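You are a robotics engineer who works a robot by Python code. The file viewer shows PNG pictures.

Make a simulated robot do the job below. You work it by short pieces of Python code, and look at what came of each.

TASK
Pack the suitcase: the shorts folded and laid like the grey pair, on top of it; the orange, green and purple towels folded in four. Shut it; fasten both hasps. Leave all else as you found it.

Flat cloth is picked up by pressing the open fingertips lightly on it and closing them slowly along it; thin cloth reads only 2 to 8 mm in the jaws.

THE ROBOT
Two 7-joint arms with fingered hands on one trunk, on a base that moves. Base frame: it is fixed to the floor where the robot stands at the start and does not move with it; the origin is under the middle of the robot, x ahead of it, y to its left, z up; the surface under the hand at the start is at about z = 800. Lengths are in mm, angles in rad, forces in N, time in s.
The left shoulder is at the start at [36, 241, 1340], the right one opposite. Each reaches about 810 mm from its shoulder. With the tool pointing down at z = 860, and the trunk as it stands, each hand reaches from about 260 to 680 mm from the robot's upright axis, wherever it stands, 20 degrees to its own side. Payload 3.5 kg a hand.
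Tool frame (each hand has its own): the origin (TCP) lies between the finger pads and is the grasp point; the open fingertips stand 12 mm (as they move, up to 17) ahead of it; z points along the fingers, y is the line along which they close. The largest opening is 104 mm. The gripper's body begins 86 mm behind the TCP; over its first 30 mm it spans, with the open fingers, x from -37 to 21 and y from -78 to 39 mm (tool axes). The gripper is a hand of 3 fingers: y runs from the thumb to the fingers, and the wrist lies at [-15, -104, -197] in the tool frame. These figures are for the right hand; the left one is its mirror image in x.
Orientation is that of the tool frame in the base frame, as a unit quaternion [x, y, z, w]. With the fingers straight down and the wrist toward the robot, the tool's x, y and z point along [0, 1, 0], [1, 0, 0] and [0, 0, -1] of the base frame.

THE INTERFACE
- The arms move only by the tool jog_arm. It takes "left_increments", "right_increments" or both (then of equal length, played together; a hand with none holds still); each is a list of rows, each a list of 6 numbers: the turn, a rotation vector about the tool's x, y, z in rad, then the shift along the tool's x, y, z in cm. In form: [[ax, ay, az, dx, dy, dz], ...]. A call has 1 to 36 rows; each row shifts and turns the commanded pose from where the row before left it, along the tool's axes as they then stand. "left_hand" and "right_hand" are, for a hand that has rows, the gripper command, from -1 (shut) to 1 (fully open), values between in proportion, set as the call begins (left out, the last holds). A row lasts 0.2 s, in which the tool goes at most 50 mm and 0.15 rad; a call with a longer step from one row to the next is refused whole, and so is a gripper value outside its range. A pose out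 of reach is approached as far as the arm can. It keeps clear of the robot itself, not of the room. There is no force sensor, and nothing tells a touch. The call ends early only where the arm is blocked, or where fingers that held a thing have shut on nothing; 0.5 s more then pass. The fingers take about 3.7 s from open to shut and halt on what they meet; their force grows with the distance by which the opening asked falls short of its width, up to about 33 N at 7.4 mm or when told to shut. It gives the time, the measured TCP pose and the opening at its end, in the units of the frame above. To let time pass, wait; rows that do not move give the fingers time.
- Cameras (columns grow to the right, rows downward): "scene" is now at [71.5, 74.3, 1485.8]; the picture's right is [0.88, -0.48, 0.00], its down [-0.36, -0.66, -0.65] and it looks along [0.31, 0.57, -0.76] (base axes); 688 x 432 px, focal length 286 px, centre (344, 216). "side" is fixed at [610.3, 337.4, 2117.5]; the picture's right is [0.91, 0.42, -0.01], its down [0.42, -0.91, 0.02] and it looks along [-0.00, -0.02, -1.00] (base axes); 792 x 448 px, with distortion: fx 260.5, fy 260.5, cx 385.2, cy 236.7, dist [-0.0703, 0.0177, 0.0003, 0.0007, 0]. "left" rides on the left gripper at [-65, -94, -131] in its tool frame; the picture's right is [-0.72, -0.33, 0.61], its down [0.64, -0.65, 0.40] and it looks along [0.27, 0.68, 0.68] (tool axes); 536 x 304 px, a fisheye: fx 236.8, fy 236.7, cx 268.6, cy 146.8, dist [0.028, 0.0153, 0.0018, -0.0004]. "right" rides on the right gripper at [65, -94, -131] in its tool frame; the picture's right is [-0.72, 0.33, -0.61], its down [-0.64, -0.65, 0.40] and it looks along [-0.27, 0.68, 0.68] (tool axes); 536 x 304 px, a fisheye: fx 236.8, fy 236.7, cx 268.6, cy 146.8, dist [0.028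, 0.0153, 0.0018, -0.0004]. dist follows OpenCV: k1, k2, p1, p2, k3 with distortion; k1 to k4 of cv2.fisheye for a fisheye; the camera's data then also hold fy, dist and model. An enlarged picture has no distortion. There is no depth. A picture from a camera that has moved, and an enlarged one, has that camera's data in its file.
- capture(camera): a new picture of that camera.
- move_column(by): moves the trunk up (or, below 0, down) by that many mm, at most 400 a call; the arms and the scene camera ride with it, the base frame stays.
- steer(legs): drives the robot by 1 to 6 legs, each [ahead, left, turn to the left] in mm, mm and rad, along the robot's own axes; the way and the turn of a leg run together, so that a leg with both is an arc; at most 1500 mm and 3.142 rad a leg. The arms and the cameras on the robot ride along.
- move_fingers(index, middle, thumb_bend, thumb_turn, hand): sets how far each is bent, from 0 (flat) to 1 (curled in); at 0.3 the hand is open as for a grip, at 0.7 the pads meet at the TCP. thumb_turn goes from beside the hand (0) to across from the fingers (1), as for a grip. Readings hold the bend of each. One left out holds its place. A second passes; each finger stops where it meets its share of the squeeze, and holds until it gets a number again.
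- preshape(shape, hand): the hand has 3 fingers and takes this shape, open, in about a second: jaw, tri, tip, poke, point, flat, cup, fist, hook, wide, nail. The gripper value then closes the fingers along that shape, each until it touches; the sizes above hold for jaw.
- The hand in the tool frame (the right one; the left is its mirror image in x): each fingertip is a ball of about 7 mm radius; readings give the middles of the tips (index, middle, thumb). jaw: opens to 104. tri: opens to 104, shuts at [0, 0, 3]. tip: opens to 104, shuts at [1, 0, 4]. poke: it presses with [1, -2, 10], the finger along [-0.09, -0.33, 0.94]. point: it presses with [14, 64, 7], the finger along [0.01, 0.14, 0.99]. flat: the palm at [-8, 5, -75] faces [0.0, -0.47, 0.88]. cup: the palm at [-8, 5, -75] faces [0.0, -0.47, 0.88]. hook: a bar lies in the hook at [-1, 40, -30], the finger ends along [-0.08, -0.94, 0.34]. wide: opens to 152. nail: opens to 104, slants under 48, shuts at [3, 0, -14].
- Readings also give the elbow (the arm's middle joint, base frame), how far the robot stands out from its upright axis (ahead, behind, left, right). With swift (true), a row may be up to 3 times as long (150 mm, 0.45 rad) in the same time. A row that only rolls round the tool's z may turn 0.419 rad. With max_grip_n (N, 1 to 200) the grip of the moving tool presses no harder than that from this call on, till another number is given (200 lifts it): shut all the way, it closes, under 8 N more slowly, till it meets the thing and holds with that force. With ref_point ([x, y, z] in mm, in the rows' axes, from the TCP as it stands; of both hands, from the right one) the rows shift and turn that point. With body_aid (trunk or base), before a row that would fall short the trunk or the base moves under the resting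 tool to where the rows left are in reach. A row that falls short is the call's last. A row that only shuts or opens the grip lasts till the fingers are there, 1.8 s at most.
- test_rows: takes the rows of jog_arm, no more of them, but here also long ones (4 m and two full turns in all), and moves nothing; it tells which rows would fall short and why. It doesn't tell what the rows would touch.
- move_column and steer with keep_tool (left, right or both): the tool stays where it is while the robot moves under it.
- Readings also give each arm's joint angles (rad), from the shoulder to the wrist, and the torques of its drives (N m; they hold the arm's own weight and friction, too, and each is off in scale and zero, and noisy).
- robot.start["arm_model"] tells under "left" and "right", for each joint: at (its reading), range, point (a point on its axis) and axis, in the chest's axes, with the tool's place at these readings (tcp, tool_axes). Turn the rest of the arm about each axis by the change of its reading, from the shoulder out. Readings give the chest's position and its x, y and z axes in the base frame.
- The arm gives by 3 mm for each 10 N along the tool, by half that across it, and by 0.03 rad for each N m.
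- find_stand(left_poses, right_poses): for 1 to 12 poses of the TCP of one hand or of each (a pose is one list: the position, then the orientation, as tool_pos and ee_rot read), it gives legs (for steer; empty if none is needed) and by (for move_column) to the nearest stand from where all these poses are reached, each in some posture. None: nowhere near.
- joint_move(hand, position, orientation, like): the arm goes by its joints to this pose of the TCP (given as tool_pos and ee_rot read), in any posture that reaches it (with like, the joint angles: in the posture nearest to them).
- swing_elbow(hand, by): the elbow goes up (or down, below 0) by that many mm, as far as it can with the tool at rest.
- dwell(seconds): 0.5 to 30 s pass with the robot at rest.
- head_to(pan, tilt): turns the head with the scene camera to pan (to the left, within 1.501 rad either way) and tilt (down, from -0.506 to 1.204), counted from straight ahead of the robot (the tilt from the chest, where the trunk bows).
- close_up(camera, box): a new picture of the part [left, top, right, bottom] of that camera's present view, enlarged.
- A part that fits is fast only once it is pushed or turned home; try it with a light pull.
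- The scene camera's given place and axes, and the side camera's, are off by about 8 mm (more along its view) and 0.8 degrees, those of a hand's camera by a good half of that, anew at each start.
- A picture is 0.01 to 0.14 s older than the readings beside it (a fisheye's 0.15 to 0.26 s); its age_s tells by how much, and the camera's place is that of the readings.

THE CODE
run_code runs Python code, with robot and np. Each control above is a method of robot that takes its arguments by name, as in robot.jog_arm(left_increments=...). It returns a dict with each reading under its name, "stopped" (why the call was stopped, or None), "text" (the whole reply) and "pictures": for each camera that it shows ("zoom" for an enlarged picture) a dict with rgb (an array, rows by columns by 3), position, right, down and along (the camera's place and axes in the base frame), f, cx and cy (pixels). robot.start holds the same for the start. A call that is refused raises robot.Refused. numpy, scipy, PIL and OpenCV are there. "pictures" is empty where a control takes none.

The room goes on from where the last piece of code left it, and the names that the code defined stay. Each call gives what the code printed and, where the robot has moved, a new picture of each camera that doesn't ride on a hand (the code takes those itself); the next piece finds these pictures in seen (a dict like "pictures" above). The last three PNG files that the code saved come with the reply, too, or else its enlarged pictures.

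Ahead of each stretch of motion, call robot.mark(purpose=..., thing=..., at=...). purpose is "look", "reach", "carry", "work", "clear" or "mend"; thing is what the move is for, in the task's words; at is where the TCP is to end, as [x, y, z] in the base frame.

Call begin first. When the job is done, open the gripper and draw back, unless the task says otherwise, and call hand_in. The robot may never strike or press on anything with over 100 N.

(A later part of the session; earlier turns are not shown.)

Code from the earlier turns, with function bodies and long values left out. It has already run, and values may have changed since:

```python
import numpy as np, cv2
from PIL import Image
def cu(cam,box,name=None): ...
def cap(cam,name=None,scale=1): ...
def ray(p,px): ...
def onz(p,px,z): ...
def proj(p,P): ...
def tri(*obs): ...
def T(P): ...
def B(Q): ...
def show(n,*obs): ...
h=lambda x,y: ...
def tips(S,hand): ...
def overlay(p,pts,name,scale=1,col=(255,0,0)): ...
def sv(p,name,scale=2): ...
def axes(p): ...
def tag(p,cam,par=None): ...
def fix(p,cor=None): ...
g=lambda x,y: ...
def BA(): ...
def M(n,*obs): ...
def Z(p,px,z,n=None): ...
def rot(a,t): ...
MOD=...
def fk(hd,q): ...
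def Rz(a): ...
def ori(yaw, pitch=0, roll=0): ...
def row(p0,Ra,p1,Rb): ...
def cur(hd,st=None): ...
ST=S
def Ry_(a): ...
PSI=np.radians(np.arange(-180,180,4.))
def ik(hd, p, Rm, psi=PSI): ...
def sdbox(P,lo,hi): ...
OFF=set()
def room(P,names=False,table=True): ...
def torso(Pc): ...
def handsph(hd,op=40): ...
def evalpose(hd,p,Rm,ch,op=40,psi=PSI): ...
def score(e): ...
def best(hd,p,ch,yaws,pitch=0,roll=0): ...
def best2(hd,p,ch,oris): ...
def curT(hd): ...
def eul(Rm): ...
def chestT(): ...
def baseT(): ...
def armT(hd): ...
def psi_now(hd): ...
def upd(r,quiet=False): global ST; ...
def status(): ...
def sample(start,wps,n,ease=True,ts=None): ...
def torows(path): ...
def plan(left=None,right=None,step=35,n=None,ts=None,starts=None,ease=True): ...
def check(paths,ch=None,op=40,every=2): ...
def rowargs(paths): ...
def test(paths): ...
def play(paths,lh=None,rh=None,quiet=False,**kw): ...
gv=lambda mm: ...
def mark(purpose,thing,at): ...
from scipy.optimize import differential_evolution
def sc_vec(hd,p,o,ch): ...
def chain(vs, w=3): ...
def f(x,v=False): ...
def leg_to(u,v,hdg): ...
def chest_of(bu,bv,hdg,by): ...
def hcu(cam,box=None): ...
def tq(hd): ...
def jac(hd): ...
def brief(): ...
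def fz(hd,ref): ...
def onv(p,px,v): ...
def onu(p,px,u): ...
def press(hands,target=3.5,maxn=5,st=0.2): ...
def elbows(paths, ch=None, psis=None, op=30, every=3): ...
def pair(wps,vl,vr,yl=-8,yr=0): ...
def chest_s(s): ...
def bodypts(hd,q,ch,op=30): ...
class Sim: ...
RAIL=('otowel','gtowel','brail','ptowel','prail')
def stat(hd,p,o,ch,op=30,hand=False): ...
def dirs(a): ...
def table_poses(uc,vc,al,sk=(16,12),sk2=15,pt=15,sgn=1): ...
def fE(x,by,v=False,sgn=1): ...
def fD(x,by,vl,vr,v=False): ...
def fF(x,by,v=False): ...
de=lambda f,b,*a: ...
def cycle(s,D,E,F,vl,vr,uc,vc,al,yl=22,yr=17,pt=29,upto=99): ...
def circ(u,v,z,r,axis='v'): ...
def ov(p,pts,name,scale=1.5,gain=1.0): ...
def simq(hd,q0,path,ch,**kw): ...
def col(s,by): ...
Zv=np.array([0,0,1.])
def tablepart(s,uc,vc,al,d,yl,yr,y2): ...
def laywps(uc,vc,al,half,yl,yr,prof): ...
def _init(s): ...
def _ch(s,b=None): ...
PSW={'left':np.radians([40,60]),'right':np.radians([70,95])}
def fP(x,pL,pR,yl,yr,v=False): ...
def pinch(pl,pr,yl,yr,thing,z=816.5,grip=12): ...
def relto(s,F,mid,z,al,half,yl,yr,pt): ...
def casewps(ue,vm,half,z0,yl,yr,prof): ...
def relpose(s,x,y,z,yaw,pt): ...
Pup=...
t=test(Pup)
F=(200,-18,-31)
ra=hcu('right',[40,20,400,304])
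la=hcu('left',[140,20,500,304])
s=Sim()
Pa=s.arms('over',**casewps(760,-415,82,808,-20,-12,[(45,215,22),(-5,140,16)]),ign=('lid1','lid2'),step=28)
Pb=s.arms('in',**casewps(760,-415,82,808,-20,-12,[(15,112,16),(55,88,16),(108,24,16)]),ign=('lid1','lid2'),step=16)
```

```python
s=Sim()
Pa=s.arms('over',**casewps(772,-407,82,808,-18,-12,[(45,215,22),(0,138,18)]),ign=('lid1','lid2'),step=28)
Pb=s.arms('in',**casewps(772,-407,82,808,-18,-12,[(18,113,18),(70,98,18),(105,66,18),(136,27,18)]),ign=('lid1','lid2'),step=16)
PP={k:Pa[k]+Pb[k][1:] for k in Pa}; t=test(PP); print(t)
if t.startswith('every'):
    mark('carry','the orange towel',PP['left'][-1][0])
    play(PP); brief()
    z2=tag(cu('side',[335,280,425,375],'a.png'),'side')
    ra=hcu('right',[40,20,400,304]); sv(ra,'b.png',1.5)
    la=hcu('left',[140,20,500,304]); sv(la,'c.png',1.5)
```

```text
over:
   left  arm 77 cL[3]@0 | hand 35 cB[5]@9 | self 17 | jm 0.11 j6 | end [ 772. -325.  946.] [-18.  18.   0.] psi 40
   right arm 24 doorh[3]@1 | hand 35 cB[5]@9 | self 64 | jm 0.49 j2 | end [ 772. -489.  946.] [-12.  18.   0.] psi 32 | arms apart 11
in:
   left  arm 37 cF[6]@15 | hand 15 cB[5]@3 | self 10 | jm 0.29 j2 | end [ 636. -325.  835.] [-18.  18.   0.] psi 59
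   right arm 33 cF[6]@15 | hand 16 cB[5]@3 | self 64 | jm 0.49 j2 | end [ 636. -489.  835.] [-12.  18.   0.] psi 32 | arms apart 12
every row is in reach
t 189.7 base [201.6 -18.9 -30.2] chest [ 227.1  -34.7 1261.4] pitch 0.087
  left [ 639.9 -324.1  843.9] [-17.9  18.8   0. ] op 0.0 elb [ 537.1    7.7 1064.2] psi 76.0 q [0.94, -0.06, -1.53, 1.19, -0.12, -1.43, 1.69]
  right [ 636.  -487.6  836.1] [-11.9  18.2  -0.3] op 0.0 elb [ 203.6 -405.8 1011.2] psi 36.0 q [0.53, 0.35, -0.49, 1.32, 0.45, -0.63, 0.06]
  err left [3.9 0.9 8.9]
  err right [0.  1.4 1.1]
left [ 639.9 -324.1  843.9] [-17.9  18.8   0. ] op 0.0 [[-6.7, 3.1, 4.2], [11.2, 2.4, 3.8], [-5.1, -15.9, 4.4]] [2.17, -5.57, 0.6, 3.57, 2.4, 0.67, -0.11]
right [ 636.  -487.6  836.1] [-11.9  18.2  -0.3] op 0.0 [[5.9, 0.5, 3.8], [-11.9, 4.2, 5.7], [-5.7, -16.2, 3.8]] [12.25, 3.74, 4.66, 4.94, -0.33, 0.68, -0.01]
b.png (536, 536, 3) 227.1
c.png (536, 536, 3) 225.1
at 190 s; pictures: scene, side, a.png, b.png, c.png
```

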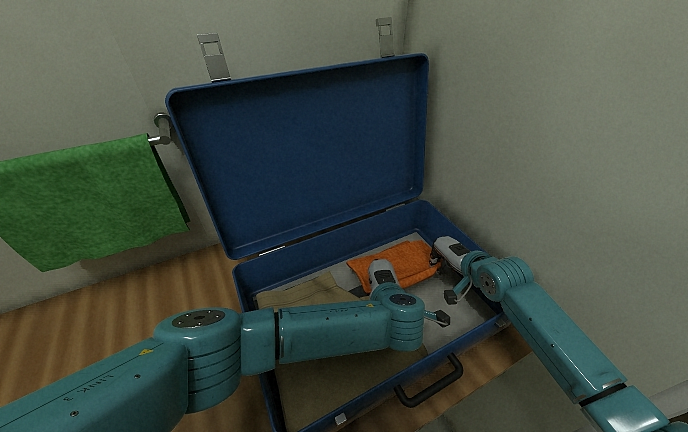

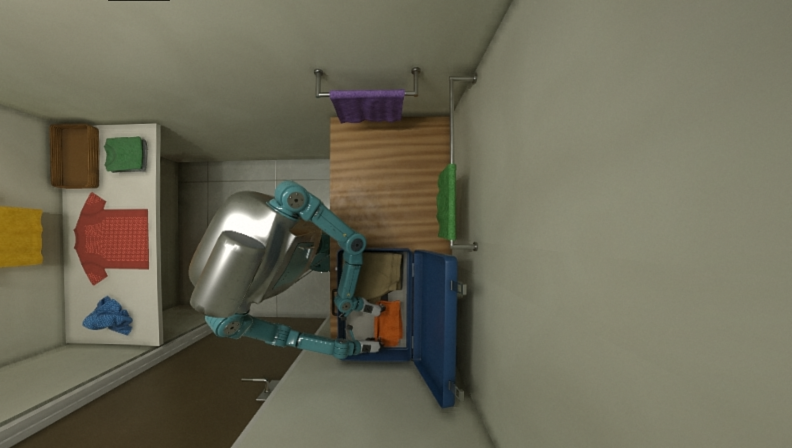

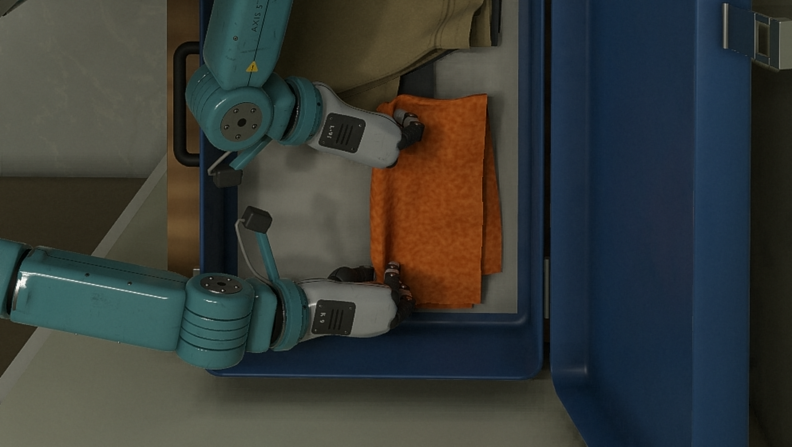

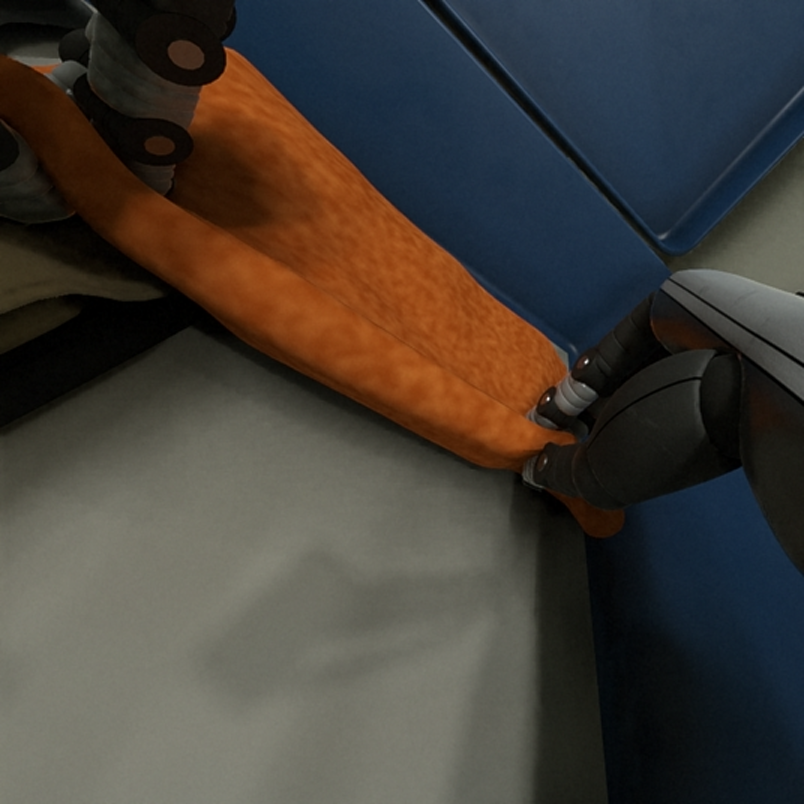

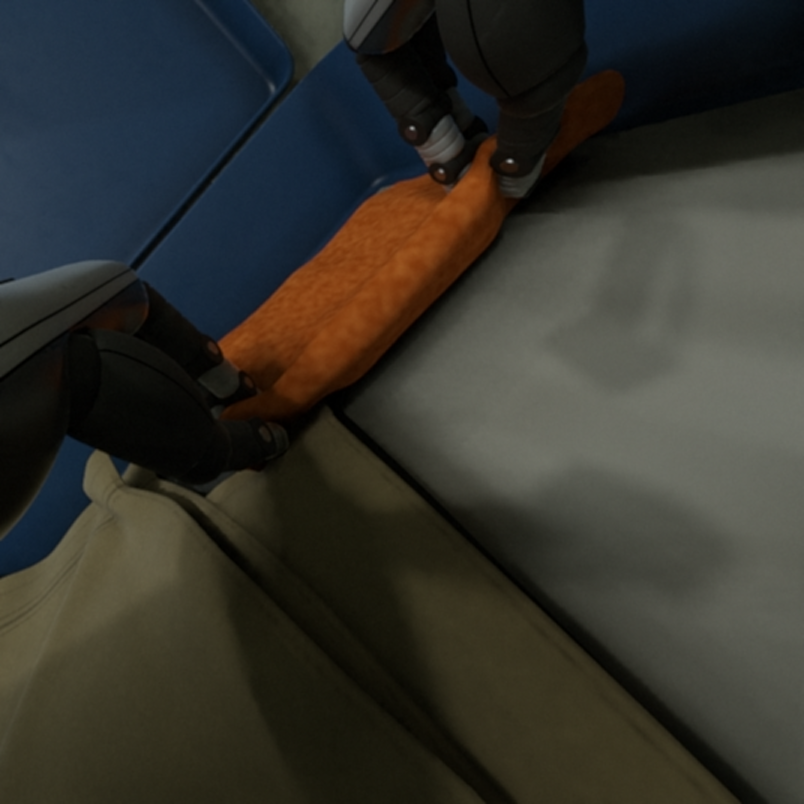

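```python
status()
import inspect
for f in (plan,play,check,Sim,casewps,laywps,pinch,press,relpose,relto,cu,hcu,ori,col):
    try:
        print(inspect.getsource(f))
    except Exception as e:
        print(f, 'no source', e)
a=cu('side',[335,280,425,375],'s1')
```

```text
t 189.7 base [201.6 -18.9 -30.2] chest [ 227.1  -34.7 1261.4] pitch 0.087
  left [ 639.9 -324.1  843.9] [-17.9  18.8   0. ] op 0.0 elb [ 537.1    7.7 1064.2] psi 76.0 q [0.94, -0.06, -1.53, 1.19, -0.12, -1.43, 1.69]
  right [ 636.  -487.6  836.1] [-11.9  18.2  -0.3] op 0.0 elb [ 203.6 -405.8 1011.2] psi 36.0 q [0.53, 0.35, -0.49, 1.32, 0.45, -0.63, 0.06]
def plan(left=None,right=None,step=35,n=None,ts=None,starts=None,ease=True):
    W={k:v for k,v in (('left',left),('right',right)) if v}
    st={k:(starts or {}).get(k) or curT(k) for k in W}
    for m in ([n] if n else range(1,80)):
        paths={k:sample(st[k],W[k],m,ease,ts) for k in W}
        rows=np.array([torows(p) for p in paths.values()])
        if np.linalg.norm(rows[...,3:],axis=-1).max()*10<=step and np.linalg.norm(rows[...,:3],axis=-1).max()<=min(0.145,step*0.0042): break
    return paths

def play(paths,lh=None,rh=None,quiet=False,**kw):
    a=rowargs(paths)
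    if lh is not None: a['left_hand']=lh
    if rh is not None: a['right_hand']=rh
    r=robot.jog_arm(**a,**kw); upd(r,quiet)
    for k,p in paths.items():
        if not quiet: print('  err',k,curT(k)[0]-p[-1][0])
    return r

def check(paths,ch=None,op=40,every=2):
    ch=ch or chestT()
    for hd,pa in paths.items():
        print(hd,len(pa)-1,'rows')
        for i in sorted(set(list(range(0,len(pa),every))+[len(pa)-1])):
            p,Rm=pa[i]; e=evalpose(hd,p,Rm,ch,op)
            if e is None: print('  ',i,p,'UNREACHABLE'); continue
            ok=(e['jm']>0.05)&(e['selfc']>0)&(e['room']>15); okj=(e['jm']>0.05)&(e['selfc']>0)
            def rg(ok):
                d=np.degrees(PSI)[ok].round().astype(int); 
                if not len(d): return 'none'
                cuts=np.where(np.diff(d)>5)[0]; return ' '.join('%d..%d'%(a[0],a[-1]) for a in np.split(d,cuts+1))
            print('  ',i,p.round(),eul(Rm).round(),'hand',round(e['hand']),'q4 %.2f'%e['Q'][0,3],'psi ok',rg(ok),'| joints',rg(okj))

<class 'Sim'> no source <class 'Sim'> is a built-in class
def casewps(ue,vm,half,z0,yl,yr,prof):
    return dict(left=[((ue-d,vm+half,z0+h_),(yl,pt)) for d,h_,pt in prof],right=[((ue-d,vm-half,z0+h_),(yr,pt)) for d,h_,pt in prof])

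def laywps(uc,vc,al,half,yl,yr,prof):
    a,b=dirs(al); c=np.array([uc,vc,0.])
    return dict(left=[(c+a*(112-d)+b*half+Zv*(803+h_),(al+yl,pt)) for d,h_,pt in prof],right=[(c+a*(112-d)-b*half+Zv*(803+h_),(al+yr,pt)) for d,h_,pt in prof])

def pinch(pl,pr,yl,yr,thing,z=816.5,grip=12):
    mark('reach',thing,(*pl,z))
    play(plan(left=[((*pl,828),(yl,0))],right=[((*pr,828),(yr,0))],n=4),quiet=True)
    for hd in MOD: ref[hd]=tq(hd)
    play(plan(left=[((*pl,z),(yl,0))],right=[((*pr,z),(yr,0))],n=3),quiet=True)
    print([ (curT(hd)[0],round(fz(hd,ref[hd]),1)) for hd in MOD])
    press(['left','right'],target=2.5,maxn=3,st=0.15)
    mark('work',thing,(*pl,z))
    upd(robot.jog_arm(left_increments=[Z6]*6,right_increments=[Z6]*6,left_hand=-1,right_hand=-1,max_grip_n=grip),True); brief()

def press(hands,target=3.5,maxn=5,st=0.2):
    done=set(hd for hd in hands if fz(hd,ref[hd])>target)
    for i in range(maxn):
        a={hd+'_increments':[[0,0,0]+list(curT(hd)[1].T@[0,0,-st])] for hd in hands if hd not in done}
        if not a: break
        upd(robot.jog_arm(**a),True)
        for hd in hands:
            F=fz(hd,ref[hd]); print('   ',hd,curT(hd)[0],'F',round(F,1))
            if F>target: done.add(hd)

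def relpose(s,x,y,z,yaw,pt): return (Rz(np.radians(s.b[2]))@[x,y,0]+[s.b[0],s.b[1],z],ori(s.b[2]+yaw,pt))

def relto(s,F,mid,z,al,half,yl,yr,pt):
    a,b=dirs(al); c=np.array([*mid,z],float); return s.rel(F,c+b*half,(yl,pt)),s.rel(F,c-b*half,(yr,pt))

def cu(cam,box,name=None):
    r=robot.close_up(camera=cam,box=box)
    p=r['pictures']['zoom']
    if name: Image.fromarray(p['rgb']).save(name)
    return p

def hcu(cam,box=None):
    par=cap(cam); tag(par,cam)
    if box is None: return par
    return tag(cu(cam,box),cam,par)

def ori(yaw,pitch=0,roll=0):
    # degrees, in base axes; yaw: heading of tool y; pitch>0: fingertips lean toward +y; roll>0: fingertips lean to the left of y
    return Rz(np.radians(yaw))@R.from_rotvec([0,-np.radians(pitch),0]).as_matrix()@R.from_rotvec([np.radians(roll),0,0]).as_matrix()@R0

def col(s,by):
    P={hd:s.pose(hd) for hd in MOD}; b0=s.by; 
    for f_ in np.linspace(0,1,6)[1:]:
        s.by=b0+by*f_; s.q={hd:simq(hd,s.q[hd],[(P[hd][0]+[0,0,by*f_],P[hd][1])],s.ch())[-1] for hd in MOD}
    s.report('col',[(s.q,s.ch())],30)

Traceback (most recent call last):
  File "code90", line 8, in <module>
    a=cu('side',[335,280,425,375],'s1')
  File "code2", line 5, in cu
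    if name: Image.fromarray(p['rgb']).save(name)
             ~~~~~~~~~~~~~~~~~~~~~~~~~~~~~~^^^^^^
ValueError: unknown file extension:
at 190 s; pictures: 392_zoom.png
```

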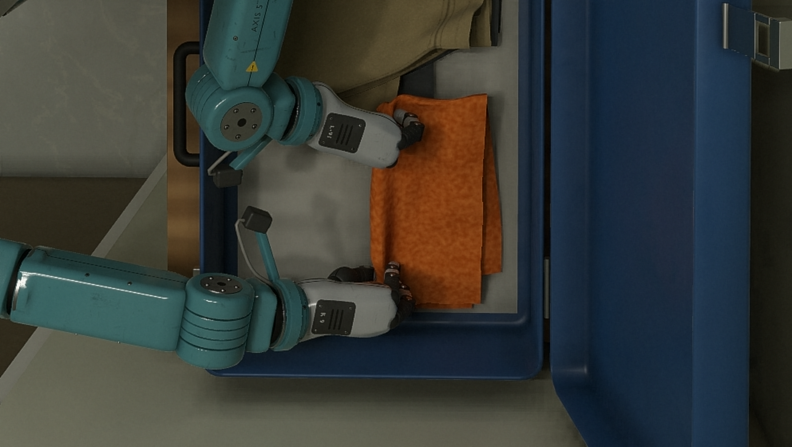

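```python
pl_=hcu('left'); pr_=hcu('right'); sv(pl_,'l.png',1.5); sv(pr_,'r.png',1.5)
for hd in MOD:
    p,Rm=curT(hd); print(hd,'cam',p+Rm@np.array([-65 if hd=='left' else 65,-94,-131]))
```

```text
l.png (304, 536, 3) 236.8
r.png (304, 536, 3) 236.8
left cam [ 495.1 -345.7  937.7]
right cam [ 522.3 -396.4  930.8]
at 190 s; pictures: l.png, r.png
```

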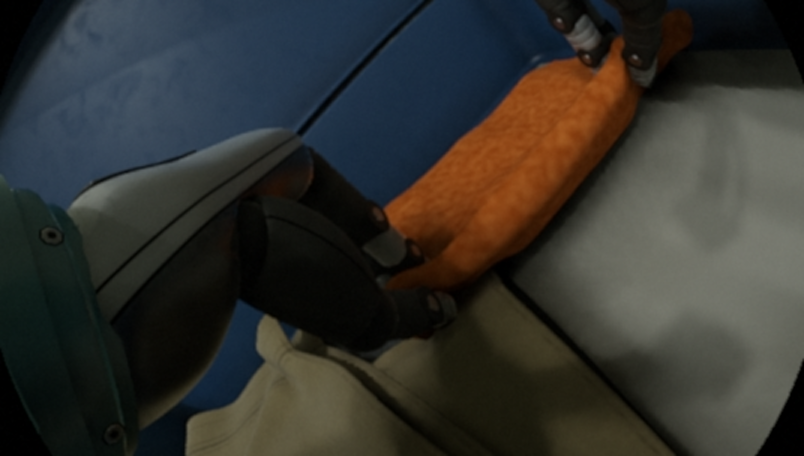

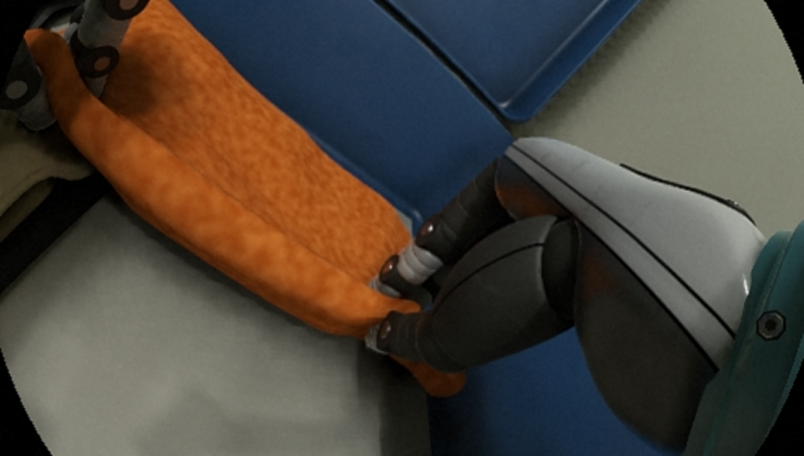

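```python
OFF.add('otowel')
print(PSW)
def cost(x,pt,sk):
    ch=chest_of(x[0],x[1],x[2],x[3]); m=999
    for z,du in ((1173,0),(1400,-20)):
        m=min(m,stat('left',(910+du,268,z),(sk[0],pt),ch,56),stat('right',(910+du,43,z),(sk[1],pt),ch,56))
    return -m
for pt in (0,10,20):
    x=de(cost,[(120,243),(-50,250),(-30,30),(-80,150)],pt,(0,0)); print(pt,x.round(),-cost(x,pt,(0,0)))
for b in ((240,75,0,0),(240,100,0,0),(240,60,10,0),(240,40,21,0),(240,100,0,60)):
    print(b,[round(-cost(b,pt,(0,0))) for pt in (0,10,20,30)])
```

```text
{'left': array([0.7, 1. ]), 'right': array([1.2, 1.7])}
0 [237. 122. -28. -62.] -106.57583783959717
10 [235.  57.   6. 109.] 82.62908051706697
20 [231.  95.   3.  58.] 85.45550255922677
(240, 75, 0, 0) [-106, 50, 48, 26]
(240, 100, 0, 0) [-106, 54, 40, 17]
(240, 60, 10, 0) [-107, 50, 58, 60]
(240, 40, 21, 0) [-107, -107, 28, 41]
(240, 100, 0, 60) [-107, 65, 73, 50]
at 190 s; pictures: none, as the robot has not moved
```

```python
def rng_ok(hd,p,o,ch,op=56):
    e=evalpose(hd,np.array(p,float),ori(*o),ch,op)
    if e is None: return 'UNREACH'
    ok=(e['jm']>0.15)&(e['selfc']>10)&(e['room']>25)
    d=np.degrees(PSI)[ok].round().astype(int)
    if not len(d): return 'none'
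    cuts=np.where(np.diff(d)>5)[0]; return 'q4 %.2f '%e['Q'][0,3]+' '.join('%d..%d'%(a[0],a[-1]) for a in np.split(d,cuts+1))
for b in ((240,80,5,-80),(240,80,5,-40),(240,80,5,0),(240,80,5,60),(240,120,-5,-80),(240,120,-5,0),(240,140,-15,-80)):
    ch=chest_of(*b); print(b)
    for (u,z,pt) in ((910,1173,5),(910,1173,10),(905,1230,15),(860,1390,25),(800,1350,25)):
        print('   ',u,z,pt,'L',rng_ok('left',(u,268,z),(0,pt),ch),'| R',rng_ok('right',(u,43,z),(0,pt),ch))
```

```text
(240, 80, 5, -80)
    910 1173 5 L q4 1.08 -4..144 | R q4 1.15 12..148
    910 1173 10 L q4 1.21 -4..140 | R q4 1.27 12..148
    905 1230 15 L q4 1.28 -4..144 | R q4 1.32 12..152
    860 1390 25 L q4 1.35 4..148 | R q4 1.35 28..36 44..164
    800 1350 25 L q4 1.74 52..144 | R q4 1.72 92..160
(240, 80, 5, -40)
    910 1173 5 L q4 1.06 -8..140 | R q4 1.14 8..148
    910 1173 10 L q4 1.19 -4..140 | R q4 1.25 8..148
    905 1230 15 L q4 1.28 -4..140 | R q4 1.33 12..148
    860 1390 25 L q4 1.43 0..144 | R q4 1.44 24..160
    800 1350 25 L q4 1.81 40..144 | R q4 1.78 84..164
(240, 80, 5, 0)
    910 1173 5 L q4 1.01 -8..140 | R q4 1.09 8..144
    910 1173 10 L q4 1.14 -8..140 | R q4 1.21 8..144
    905 1230 15 L q4 1.26 -4..140 | R q4 1.31 8..148
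    860 1390 25 L q4 1.48 0..144 | R q4 1.49 20..156
    800 1350 25 L q4 1.85 0..140 | R q4 1.83 72..160
(240, 80, 5, 60)
    910 1173 5 L q4 0.87 -12..140 | R q4 0.97 4..144
    910 1173 10 L q4 1.01 -8..140 | R q4 1.09 4..140
    905 1230 15 L q4 1.19 -8..140 | R q4 1.24 4..144
    860 1390 25 L q4 1.53 -4..140 | R q4 1.54 12..152
    800 1350 25 L q4 1.87 -4..136 | R q4 1.85 16..156
(240, 120, -5, -80)
    910 1173 5 L q4 1.35 -16..136 | R q4 0.90 28..156
    910 1173 10 L q4 1.45 -12..132 | R q4 1.06 24..156
    905 1230 15 L q4 1.50 -12..136 | R q4 1.13 28..156
    860 1390 25 L q4 1.53 44..140 | R q4 1.21 36..172
    800 1350 25 L q4 1.89 68..128 | R q4 1.62 72..168
(240, 120, -5, 0)
    910 1173 5 L q4 1.29 -16..132 | R q4 0.82 24..148
    910 1173 10 L q4 1.40 -16..132 | R q4 0.98 20..148
    905 1230 15 L q4 1.49 -12..132 | R q4 1.11 20..152
    860 1390 25 L q4 1.67 -8..136 | R q4 1.35 28..160
    800 1350 25 L q4 2.00 52..132 | R q4 1.72 28..164
(240, 140, -15, -80)
    910 1173 5 L q4 1.57 -28..-16 28..44 68..120 | R UNREACH
    910 1173 10 L q4 1.66 -28..40 76..120 | R q4 0.68 64..148
    905 1230 15 L q4 1.70 -24..-12 28..44 64..120 | R q4 0.81 60..160
    860 1390 25 L q4 1.69 56..116 | R q4 0.96 60..176
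    800 1350 25 L q4 2.02 72..112 | R q4 1.46 -180..-180 52..176
at 190 s; pictures: none, as the robot has not moved
```

```python
G0=(240,80,5); E=(170,38,21)
s=Sim()
P1=s.arms('release',left=[((634,-322,856),(-18,12)),((620,-318,864),(-18,10))],right=[((630,-486,840),(-12,16)),((615,-483,851),(-12,13))],op=26,n=7)
wl=s.rel(G0,(775,268,1190),(0,14)); wr=s.rel(G0,(775,43,1190),(0,14)); print(wl[0],wr[0])
P2=s.arms('up',left=[((622,-315,960),(-18,10)),wl],right=[((612,-475,950),(-14,12)),wr],op=56)
s.base('drive',G0,56)
P3=s.arms('reach',left=[((860,268,1235),(0,10)),((903,268,1212),(0,7)),((910.5,268,1173.5),(0,6))],right=[((860,43,1235),(0,10)),((903,43,1212),(0,7)),((910.5,43,1173.5),(0,6))],op=56,ign=RAIL)
P4=s.arms('lift',left=[((908,268,1200),(0,6)),((900,268,1290),(0,16)),((850,268,1395),(0,26))],right=[((908,43,1200),(0,6)),((900,43,1290),(0,16)),((850,43,1395),(0,26))],op=10,ign=RAIL)
s.base('back',E,10)
OFF.add('gtowel')
P5=s.arms('lay1',**laywps(680,200,-30,110.5,0,0,[(-32,240,24)]),op=10)
P6=s.arms('lay2',**laywps(680,200,-30,110.5,0,0,[(0,207,23),(45,188,22),(100,150,21),(160,92,20),(203,24,20)]),op=10)
OFF.discard('gtowel')
p=tag(cap('scene'),'scene'); ov(p,B(np.array([[897,20,958],[923,20,958],[897,20,1172],[897,291,958]])),'sc.png',1.5)
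print(proj(fix(p),B(np.array([[897,20,958],[923,20,958],[897,20,1172],[897,291,958]]))))
```

```text
release:
   left  arm 44 cF[6]@0 | hand 21 cF[9]@0 | self 24 | jm 0.34 j2 | end [ 620. -318.  864.] [-18.  10.   0.] psi 72
   right arm 33 cF[6]@0 | hand 39 cR[3]@0 | self 86 | jm 0.75 j2 | end [ 615. -483.  851.] [-12.  13.   0.] psi 36 | arms apart 6
[ 747.1 -173.5 1190. ] [ 617.5 -357.4 1190. ]
up:
   left  arm 85 cF[6]@0 | hand 50 cF[9]@0 | self 31 | jm 0.17 j6 | end [ 747. -174. 1190.] [-35.  14.   0.] psi 64
   right arm 41 wallR[3]@15 | hand 41 cR[3]@0 | self 79 | jm 0.11 j6 | end [ 618. -357. 1190.] [-35.  14.   0.] psi 80 | arms apart 5
drive:
   left  arm -11 ptowel[3]@14 | hand 11 lid3[5]@5 | self 131 | jm 0.30 j6 | end [ 775.  268. 1190.] [ 0. 14.  0.] psi 64
   right arm 41 wallR[3]@0 | hand 31 lid3[5]@12 | self 111 | jm 0.15 j6 | end [ 775.   43. 1190.] [ 0. 14.  0.] psi 80 | arms apart 46
reach:
   left  arm -11 ptowel[3]@0 | hand 40 wallB[5]@7 | self 92 | jm 0.30 j6 | end [ 911.  268. 1173.] [0. 6. 0.] psi 59
   right arm 83 lid3[6]@7 | hand 19 bpost1[5]@7 | self 85 | jm 0.17 j6 | end [ 910.   43. 1173.] [0. 6. 0.] psi 76 | arms apart 46
lift:
   left  arm 83 ptowel[3]@0 | hand 52 wallB[4]@0 | self 91 | jm 0.41 j6 | end [ 850.  268. 1395.] [ 0. 26.  0.] psi 59
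   right arm 83 lid3[6]@0 | hand 18 bpost1[5]@0 | self 85 | jm 0.32 j6 | end [ 850.   43. 1395.] [ 0. 26. -0.] psi 84 | arms apart 46
back:
   left  arm 101 ptowel[3]@7 | hand 127 wallB[5]@0 | self 101 | jm 0.41 j6 | end [ 705.  387. 1395.] [16. 26.  0.] psi 59
   right arm 207 lid3[3]@0 | hand 127 wallB[5]@0 | self 85 | jm 0.32 j6 | end [ 767.  171. 1395.] [16. 26. -0.] psi 84 | arms apart 46
   !! left short 14.218289485732873
lay1:
   left  arm 50 prail[3]@8 | hand 43 brail[3]@14 | self 34 | jm 0.01 j4 | end [ 855.  229. 1055.] [-28.  24.   0.] psi 48
   right arm 187 lid3[3]@16 | hand 65 lid1[5]@16 | self 85 | jm 0.15 j6 | end [ 749.   32. 1043.] [-30.  24.  -0.] psi 124 | arms apart 27
lay2:
   left  arm 46 ptowel[6]@13 | hand 43 brail[3]@0 | self 34 | jm 0.01 j4 | end [656. 341. 827.] [-30.  20.  -0.] psi 56
   right arm 129 table[6]@13 | hand 65 lid1[5]@0 | self 9 | jm 0.10 j2 | end [546. 150. 827.] [-30.  20.  -0.] psi 124 | arms apart 41
[[367.8 475.9]
 [347.4  31. ]
 [356.9 118.5]]
at 190 s; pictures: sc.png
```

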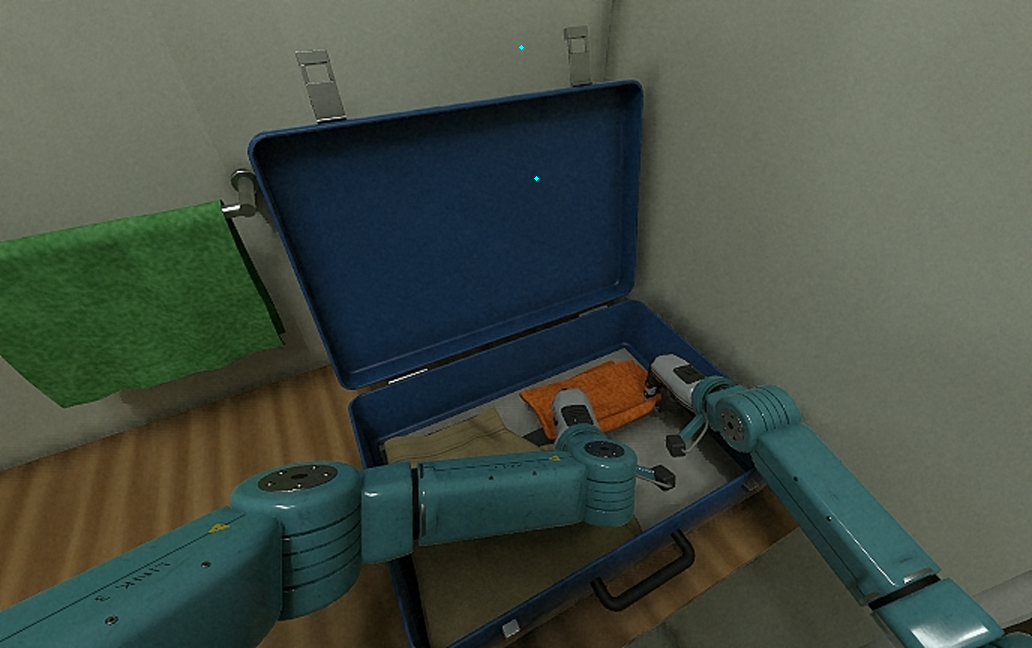

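```python
z=tag(cu('scene',[110,120,230,250]),'scene',p); im=np.clip(z['rgb']*1.6,0,255).astype(np.uint8); Image.fromarray(im).save('z.png'); print(im.shape)
BB=lambda P: np.array([B(q) for q in P])
print(proj(fix(z),BB([[897,20,958],[923,20,958],[897,20,1172],[923,20,1172]])))
```

```text
(432, 688, 3)
[[420.4 367.5]
 [416.9 344.1]
 [273.1  83.2]
 [273.5  62.9]]
at 190 s; pictures: z.png
```

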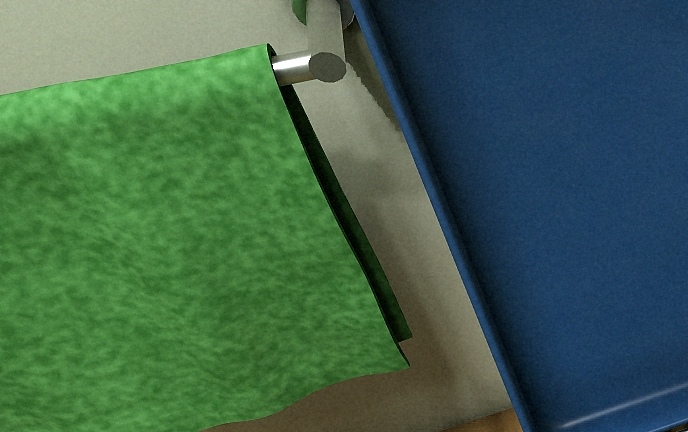

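```python
def run_green(G0,E,uc,vc,al,pre=(760,1185,24),yl=0,yr=0,v=True):
    s=Sim(); s.v=v; OFF.discard('gtowel')
    P1=s.arms('release',left=[((634,-322,856),(-18,12)),((620,-318,864),(-18,10))],right=[((630,-486,840),(-12,16)),((615,-483,851),(-12,13))],op=26,n=7)
    s.worst=999
    wl=s.rel(G0,(pre[0],268,pre[1]),(0,pre[2])); wr=s.rel(G0,(pre[0],43,pre[1]),(0,pre[2]))
    P2=s.arms('up',left=[((622,-310,970),(-20,12)),wl],right=[((612,-478,955),(-16,14)),wr],op=56)
    s.worst=999
    s.base('drive',G0,56)
    P3=s.arms('reach',left=[((860,268,1235),(0,16)),((903,268,1212),(0,8)),((910.5,268,1173.5),(0,6))],right=[((860,43,1235),(0,16)),((903,43,1212),(0,8)),((910.5,43,1173.5),(0,6))],op=56,ign=RAIL)
    P4=s.arms('lift',left=[((908,268,1200),(0,6)),((900,268,1290),(0,16)),((850,268,1395),(0,26))],right=[((908,43,1200),(0,6)),((900,43,1290),(0,16)),((850,43,1395),(0,26))],op=10,ign=RAIL)
    OFF.add('gtowel')
    s.base('back',E,10)
    P5=s.arms('lay1',**laywps(uc,vc,al,110.5,yl,yr,[(-32,240,24)]),op=10)
    P6=s.arms('lay2',**laywps(uc,vc,al,110.5,yl,yr,[(0,207,23),(45,188,22),(100,150,21),(160,92,20),(203,24,20)]),op=10)
    a,b=dirs(al); c=np.array([uc,vc,0.]); pl=c-a*82+b*6; pr=c+a*82+b*6
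    cl=s.pose('left')[0]; cr=s.pose('right')[0]
    P7=s.arms('regrip',left=[(cl+Zv*50-a*15,(al+10,12)),(pl+Zv*880,(al+75,0)),(pl+Zv*817,(al+85,0))],right=[(cr+Zv*50-a*15,(al+10,12)),(pr+Zv*880,(al+80,0)),(pr+Zv*817,(al+90,0))],op=66)
    OFF.discard('gtowel')
    return s
s=run_green((240,30,10),(190,40,15),660,200,-30)
```

```text
release:
   left  arm 44 cF[6]@0 | hand 21 cF[9]@0 | self 24 | jm 0.34 j2 | end [ 620. -318.  864.] [-18.  10.   0.] psi 72
   right arm 33 cF[6]@0 | hand 39 cR[3]@0 | self 86 | jm 0.75 j2 | end [ 615. -483.  851.] [-12.  13.   0.] psi 36 | arms apart 6
up:
   left  arm 85 cF[6]@0 | hand 50 cF[9]@0 | self 31 | jm 0.21 j6 | end [ 752. -173. 1185.] [-40.  24.   0.] psi 68
   right arm 48 doorh[3]@5 | hand 41 cR[3]@0 | self 0 | jm 0.08 j6 | end [ 607. -344. 1185.] [-40.  24.   0.] psi 24 | arms apart 9
drive:
   left  arm -13 ptowel[3]@14 | hand 14 lid3[5]@5 | self 146 | jm 0.43 j4 | end [ 760.  268. 1185.] [ 0. 24.  0.] psi 68
   right arm 93 cF[3]@6 | hand 48 lid3[5]@12 | self 0 | jm 0.08 j6 | end [ 760.   43. 1185.] [ 0. 24.  0.] psi 24 | arms apart 46
reach:
   left  arm -13 ptowel[3]@0 | hand 40 wallB[5]@7 | self 86 | jm 0.43 j4 | end [ 911.  268. 1173.] [0. 6. 0.] psi 64
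   right arm 83 lid3[6]@7 | hand 19 bpost1[5]@7 | self 0 | jm 0.07 j6 | end [ 910.   43. 1173.] [0. 6. 0.] psi 12 | arms apart 46
lift:
   left  arm 124 ptowel[3]@0 | hand 52 wallB[4]@0 | self 84 | jm 0.55 j6 | end [ 850.  268. 1395.] [ 0. 26. -0.] psi 64
   right arm 83 lid3[6]@0 | hand 18 bpost1[5]@0 | self 31 | jm 0.13 j6 | end [ 850.   43. 1395.] [ 0. 26. -0.] psi 32 | arms apart 46
back:
   left  arm 119 ptowel[3]@13 | hand 127 wallB[5]@0 | self 102 | jm 0.55 j6 | end [ 777.  330. 1395.] [ 5. 26. -0.] psi 64
   right arm 179 lid3[3]@0 | hand 127 wallB[5]@0 | self 31 | jm 0.13 j6 | end [ 797.  106. 1395.] [ 5. 26. -0.] psi 32 | arms apart 46
lay1:
   left  arm 32 prail[3]@8 | hand 51 brail[4]@11 | self 90 | jm 0.55 j6 | end [ 840.  224. 1043.] [-30.  24.   0.] psi 59
   right arm 38 cF[3]@14 | hand 77 lid1[5]@14 | self -1 | jm 0.07 j6 | end [ 729.   32. 1043.] [-30.  24.  -0.] psi 20 | arms apart 34
lay2:
   left  arm 35 ptowel[5]@10 | hand 62 brail[3]@0 | self 90 | jm 0.66 j2 | end [636. 341. 827.] [-30.  20.  -0.] psi 76
   right arm 29 cF[3]@3 | hand 78 lid1[5]@0 | self -53 | jm -0.03 j6 | end [526. 150. 827.] [-30.  20.   0.] psi 40 | arms apart 42
regrip:
   left  arm 38 ptowel[5]@0 | hand 74 ptowel[0]@0 | self 29 | jm 0.16 j6 | end [592. 246. 817.] [55.  0. -0.] psi 32
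   right arm 17 cF[3]@8 | hand 98 cL[0]@18 | self -51 | jm -0.03 j6 | end [734. 164. 817.] [60.  0.  0.] psi 52 | arms apart -34
at 190 s; pictures: none, as the robot has not moved
```

```python
import time
PS2=np.radians(np.arange(0,141,10.))
def mvec(hd,p,o,ch,op=20):
    e=evalpose(hd,np.array(p,float),ori(*o),ch,op,psi=PS2)
    if e is None: return np.full(len(PS2),-100-0.01*np.linalg.norm(np.array(p)-ch[0]))
    return np.minimum(np.minimum(np.minimum(e['jm']*200,e['selfc']+15),e['room']),e['hand']+25)
def cost2(x,sgn,ret=False):
    bu,bv,h,uc,vc,al,yl,yr=x; ch=chest_of(bu,bv,h,-80); a,b=dirs(al); c=np.array([uc,vc,0.])
    W=laywps(uc,vc,al,110.5,yl,yr,[(-20,230,22),(100,150,20),(203,24,18)])
    m={hd:np.min([mvec(hd,p,o,ch) for p,o in W[hd]],axis=0) for hd in MOD}
    pl=c-sgn*a*82+Zv*817; pr=c+sgn*a*82+Zv*817
    m['left']=np.minimum(m['left'],mvec('left',pl,(al+sgn*90-5,0),ch,66)); m['right']=np.minimum(m['right'],mvec('right',pr,(al+sgn*90+5,0),ch,66))
    cs=np.array([c+a*i*115+b*j*140 for i in(-1,1) for j in(-1,1)]); edge=min(cs[:,0].min()-400,cs[:,1].min()+5,980-cs[:,0].max(),600-cs[:,1].max())
    if ret: return {hd:m[hd].round() for hd in MOD},edge
    return -min(m['left'].max(),m['right'].max())+max(0,-edge)+0.3*(abs(yl)+abs(yr))
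OFF.add('gtowel'); t0=time.time()
xa=de(cost2,[(120,243),(-60,200),(-10,50),(520,760),(120,360),(-50,0),(-20,20),(-20,20)],1); print(xa.round(),cost2(xa,1,True),time.time()-t0)
xb=de(cost2,[(120,243),(-60,200),(-10,50),(520,760),(120,360),(30,100),(-20,20),(-20,20)],-1); print(xb.round(),cost2(xb,-1,True),time.time()-t0)
OFF.discard('gtowel')
```

```text
[122.  -8.  31. 591. 249. -13.   5.  13.] ({'left': array([-38., -17.,   1.,  15.,  28.,  40.,  50.,  53.,  59.,  69.,  71.,
        70.,  67.,  33.,  -1.]), 'right': array([-68., -52., -34., -12.,  10.,   7.,  -4., -11., -13., -10.,  -2.,
        11.,  27.,  44., -13.])}, np.float64(48.309022382823855)) 8.417041778564453
[149.  86.  18. 638. 292.  48.  -4.   2.] ({'left': array([-47., -27.,  -7.,  15.,  30.,  36.,  26.,  20.,  17.,  14.,  16.,
        12.,  26.,  -2., -50.]), 'right': array([-46., -34., -22.,  -9.,   2.,  13.,  22.,  30.,  35.,  38.,  38.,
        38.,  38.,  28.,  -1.])}, np.float64(56.9041078302987)) 16.734555959701538
at 190 s; pictures: none, as the robot has not moved
```

```python
def cost3(x,ret=False):
    bu,bv,h,uc,vc,al=x; ch=chest_of(bu,bv,h,-80); a,b=dirs(al); c=np.array([uc,vc,0.])
    W=laywps(uc,vc,al,110.5,0,0,[(-20,230,22),(100,150,20),(203,24,16)])
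    m={}
    for hd,v_ in (('left',268),('right',43)):
        ws=W[hd]+[((905,v_,1215),(0,8)),((870,v_,1390),(0,24))]
        m[hd]=np.min([mvec(hd,p,o,ch) for p,o in ws],axis=0)
    cs=np.array([c+a*i*115+b*j*140 for i in(-1,1) for j in(-1,1)]); edge=min(cs[:,0].min()-400,cs[:,1].min()+5,980-cs[:,0].max(),600-cs[:,1].max())
    if ret: return {hd:m[hd].round() for hd in MOD},edge
    return -min(m['left'][3:8].max(),m['right'][3:10].max())+max(0,-edge)
OFF.add('gtowel'); OFF.add('brail'); OFF.add('bpost1')
xa=de(cost3,[(150,243),(-20,200),(-15,25),(560,760),(140,300),(-20,5)]); print(xa.round(),cost3(xa,True))
for x in ([240,90,0,680,170,0],[240,90,0,680,190,-10],[220,100,-5,680,190,-10],[240,70,5,690,190,0]): print(x,cost3(x,True))
OFF.discard('gtowel'); OFF.discard('brail'); OFF.discard('bpost1')
```

```text
[206.  61.   8. 759. 222.  -5.] ({'left': array([ 32.,  48.,  61.,  72.,  61.,  43.,  29.,   5., -28., -47., -27.,
       -38., -38., -12., -19.]), 'right': array([-51., -26.,  -2.,  19.,  18.,  20.,  36.,  55.,  66.,  73.,  73.,
        71.,  66.,  50.,  27.])}, np.float64(76.91140107487641))
[240, 90, 0, 680, 170, 0] ({'left': array([ 32.,  37.,  39.,  44.,  20.,  -9., -32., -50., -60., -49., -46.,
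       -57., -35.,  -7., -29.]), 'right': array([-54., -45., -34., -21.,  -8.,   4.,  16.,  19.,  19.,  19.,  19.,
        19.,  19.,  19.,   7.])}, np.float64(35.0))
[240, 90, 0, 680, 190, -10] ({'left': array([ 40.,  37.,  39.,  41.,   9., -19., -41., -57., -64., -57., -28.,
       -52., -53., -44., -43.]), 'right': array([-68., -53., -40., -29., -17.,  -5.,   1.,   1.,   1.,   1.,   1.,
         1.,   1.,   1.,   1.])}, np.float64(37.15737414659387))
[220, 100, -5, 680, 190, -10] ({'left': array([ 38.,  37.,  39.,  33.,   1., -25., -47., -62., -58., -49., -35.,
       -41., -56., -41., -54.]), 'right': array([-78., -63., -50., -32., -11.,   9.,  20.,  20.,  20.,  20.,  20.,
        20.,  20.,  20.,  14.])}, np.float64(37.15737414659387))
[240, 70, 5, 690, 190, 0] ({'left': array([ 36.,  53.,  55.,  60.,  29.,   1., -22., -41., -53., -58., -35.,
       -40., -52., -32., -30.]), 'right': array([-49., -34., -24., -13.,  -1.,  10.,  19.,  28.,  28.,  28.,  28.,
        28.,  28.,  28.,  12.])}, np.float64(55.0))
at 190 s; pictures: none, as the robot has not moved
```

```python
mark('clear','orange towel',(620,-312,965))
play(plan(left=[((636,-322,856),(-18,12)),((622,-318,864),(-18,10))],right=[((633,-487,839),(-12,16)),((616,-483,850),(-12,13))],n=7,ease=False),lh=gv(28),rh=gv(28),quiet=True)
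brief()
play(plan(left=[((618,-312,900),(-19,10)),((622,-296,985),(-22,12))],right=[((610,-480,885),(-13,13)),((604,-474,975),(-18,14))]))
a=tag(cu('side',[335,280,425,375],'s1.png'),'side')
```

```text
left [ 618.4 -317.4  855.7] [-17.9   9.2  -0.1] op 27.5 [[-5.6, 22.2, 4.5], [11.0, 20.7, 3.7], [0.0, -22.2, 2.8]] [9.0, -5.37, 3.76, 3.81, -0.56, 0.02, 0.0]
right [ 615.8 -484.4  849.3] [-12.2  12.8   0.1] op 30.1 [[5.4, 21.2, 3.8], [-10.6, 20.9, 2.5], [0.1, -22.1, 3.0]] [11.1, 3.57, 4.72, 5.99, -0.15, 0.73, 0.12]
t 193.1 base [201.4 -18.9 -30.3] chest [ 227.2  -35.4 1262.3] pitch 0.087
  left [ 622.3 -296.8  985.3] [-22.   11.9  -0.1] op 27.5 elb [ 598.7   29.  1120.3] psi 80.0 q [1.16, 0.1, -1.39, 1.71, 0.22, -1.75, 1.49]
  right [ 603.8 -473.6  975.2] [-17.8  13.8   0.3] op 30.1 elb [ 202.  -430.  1027.5] psi 32.0 q [0.59, 0.42, -0.41, 1.82, 0.37, -1.22, 0.3]
  err left [ 0.3 -0.8  0.3]
  err right [-0.2  0.4  0.2]
at 193 s; pictures: scene, side, s1.png
```

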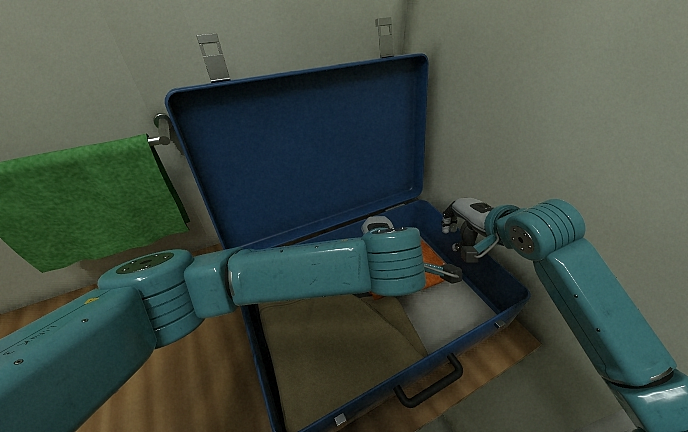

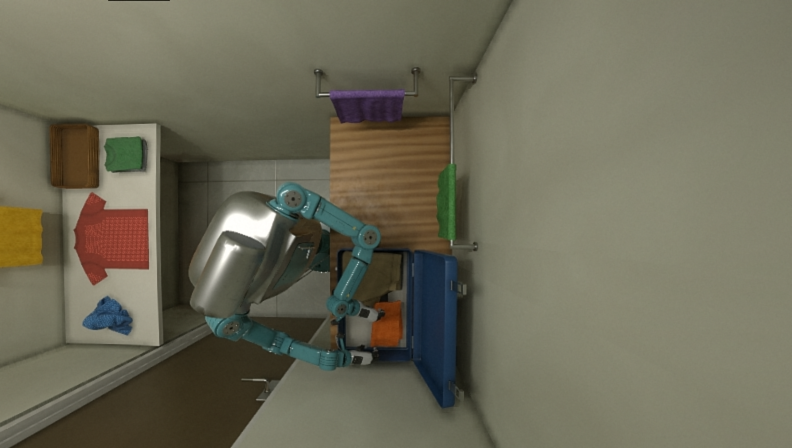

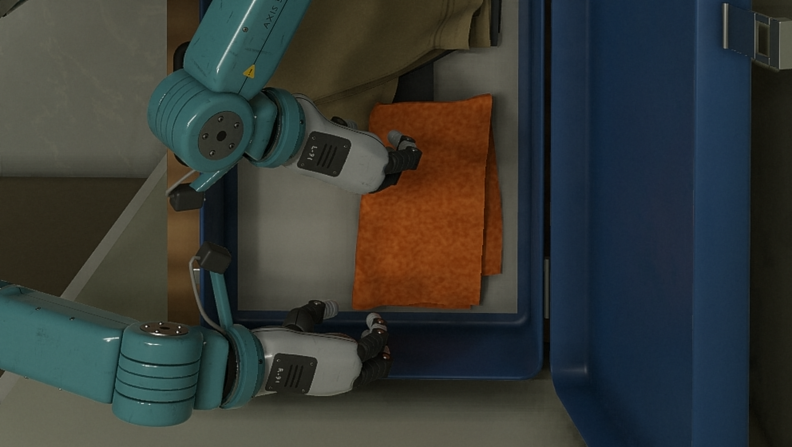

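```python
pl_=hcu('left'); pr_=hcu('right')
for q,nm in ((pl_,'l.png'),(pr_,'r.png')):
    im=cv2.resize(q['rgb'],None,fx=2,fy=2,interpolation=cv2.INTER_CUBIC); Image.fromarray(np.clip(im*1.5,0,255).astype(np.uint8)).save(nm)
def cost4(x,ret=False):
    bu,bv,h,uc,vc,al,gu,gv_,gh,yl,yr=x; ch=chest_of(bu,bv,h,-80); a,b=dirs(al); c=np.array([uc,vc,0.]); ch2=chest_of(gu,gv_,gh,-80)
    W=laywps(uc,vc,al,110.5,0,0,[(-20,230,22),(203,24,16)])
    m={}
    for hd,v_,sg,y in (('left',268,-1,yl),('right',43,1,yr)):
        ws=W[hd]+[((905,v_,1215),(0,8)),((870,v_,1390),(0,24))]
        m[hd]=np.min([mvec(hd,p,o,ch) for p,o in ws]+[mvec(hd,c+sg*a*82+Zv*817,(al+90+y,0),ch2,66)],axis=0)
    cs=np.array([c+a*i*115+b*j*140 for i in(-1,1) for j in(-1,1)]); edge=min(cs[:,0].min()-400,cs[:,1].min()+5,980-cs[:,0].max(),600-cs[:,1].max())
    if ret: return {hd:m[hd].round() for hd in MOD},edge
    return -min(m['left'][3:8].max(),m['right'][3:10].max(),55)+max(0,-edge)+0.1*(gh-h)+0.03*np.hypot(gu-bu,gv_-bv)
for k in ('gtowel','brail','bpost1'): OFF.add(k)
xa=differential_evolution(cost4,[(150,243),(-20,150),(-10,25),(600,780),(140,300),(-25,5),(150,243),(-220,100),(10,55),(-12,0),(-8,5)],maxiter=45,popsize=7,seed=1,polish=False).x; print(xa.round(),cost4(xa,True))
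for k in ('gtowel','brail','bpost1'): OFF.discard(k)
```

```text
[190.  59.   5. 729. 189. -16. 207.   6.  20.  -9.  -1.] ({'left': array([-29., -15.,  -1.,  13.,  26.,  38.,  43.,  32.,  26.,  23.,  -9.,
       -34., -34.,  -6., -24.]), 'right': array([-66., -44., -24.,   0.,  22.,  30.,  36.,  40.,  38.,  38.,  39.,
        40.,  41.,  29., -22.])}, np.float64(27.1714232045195))
at 193 s; pictures: l.png, r.png
```

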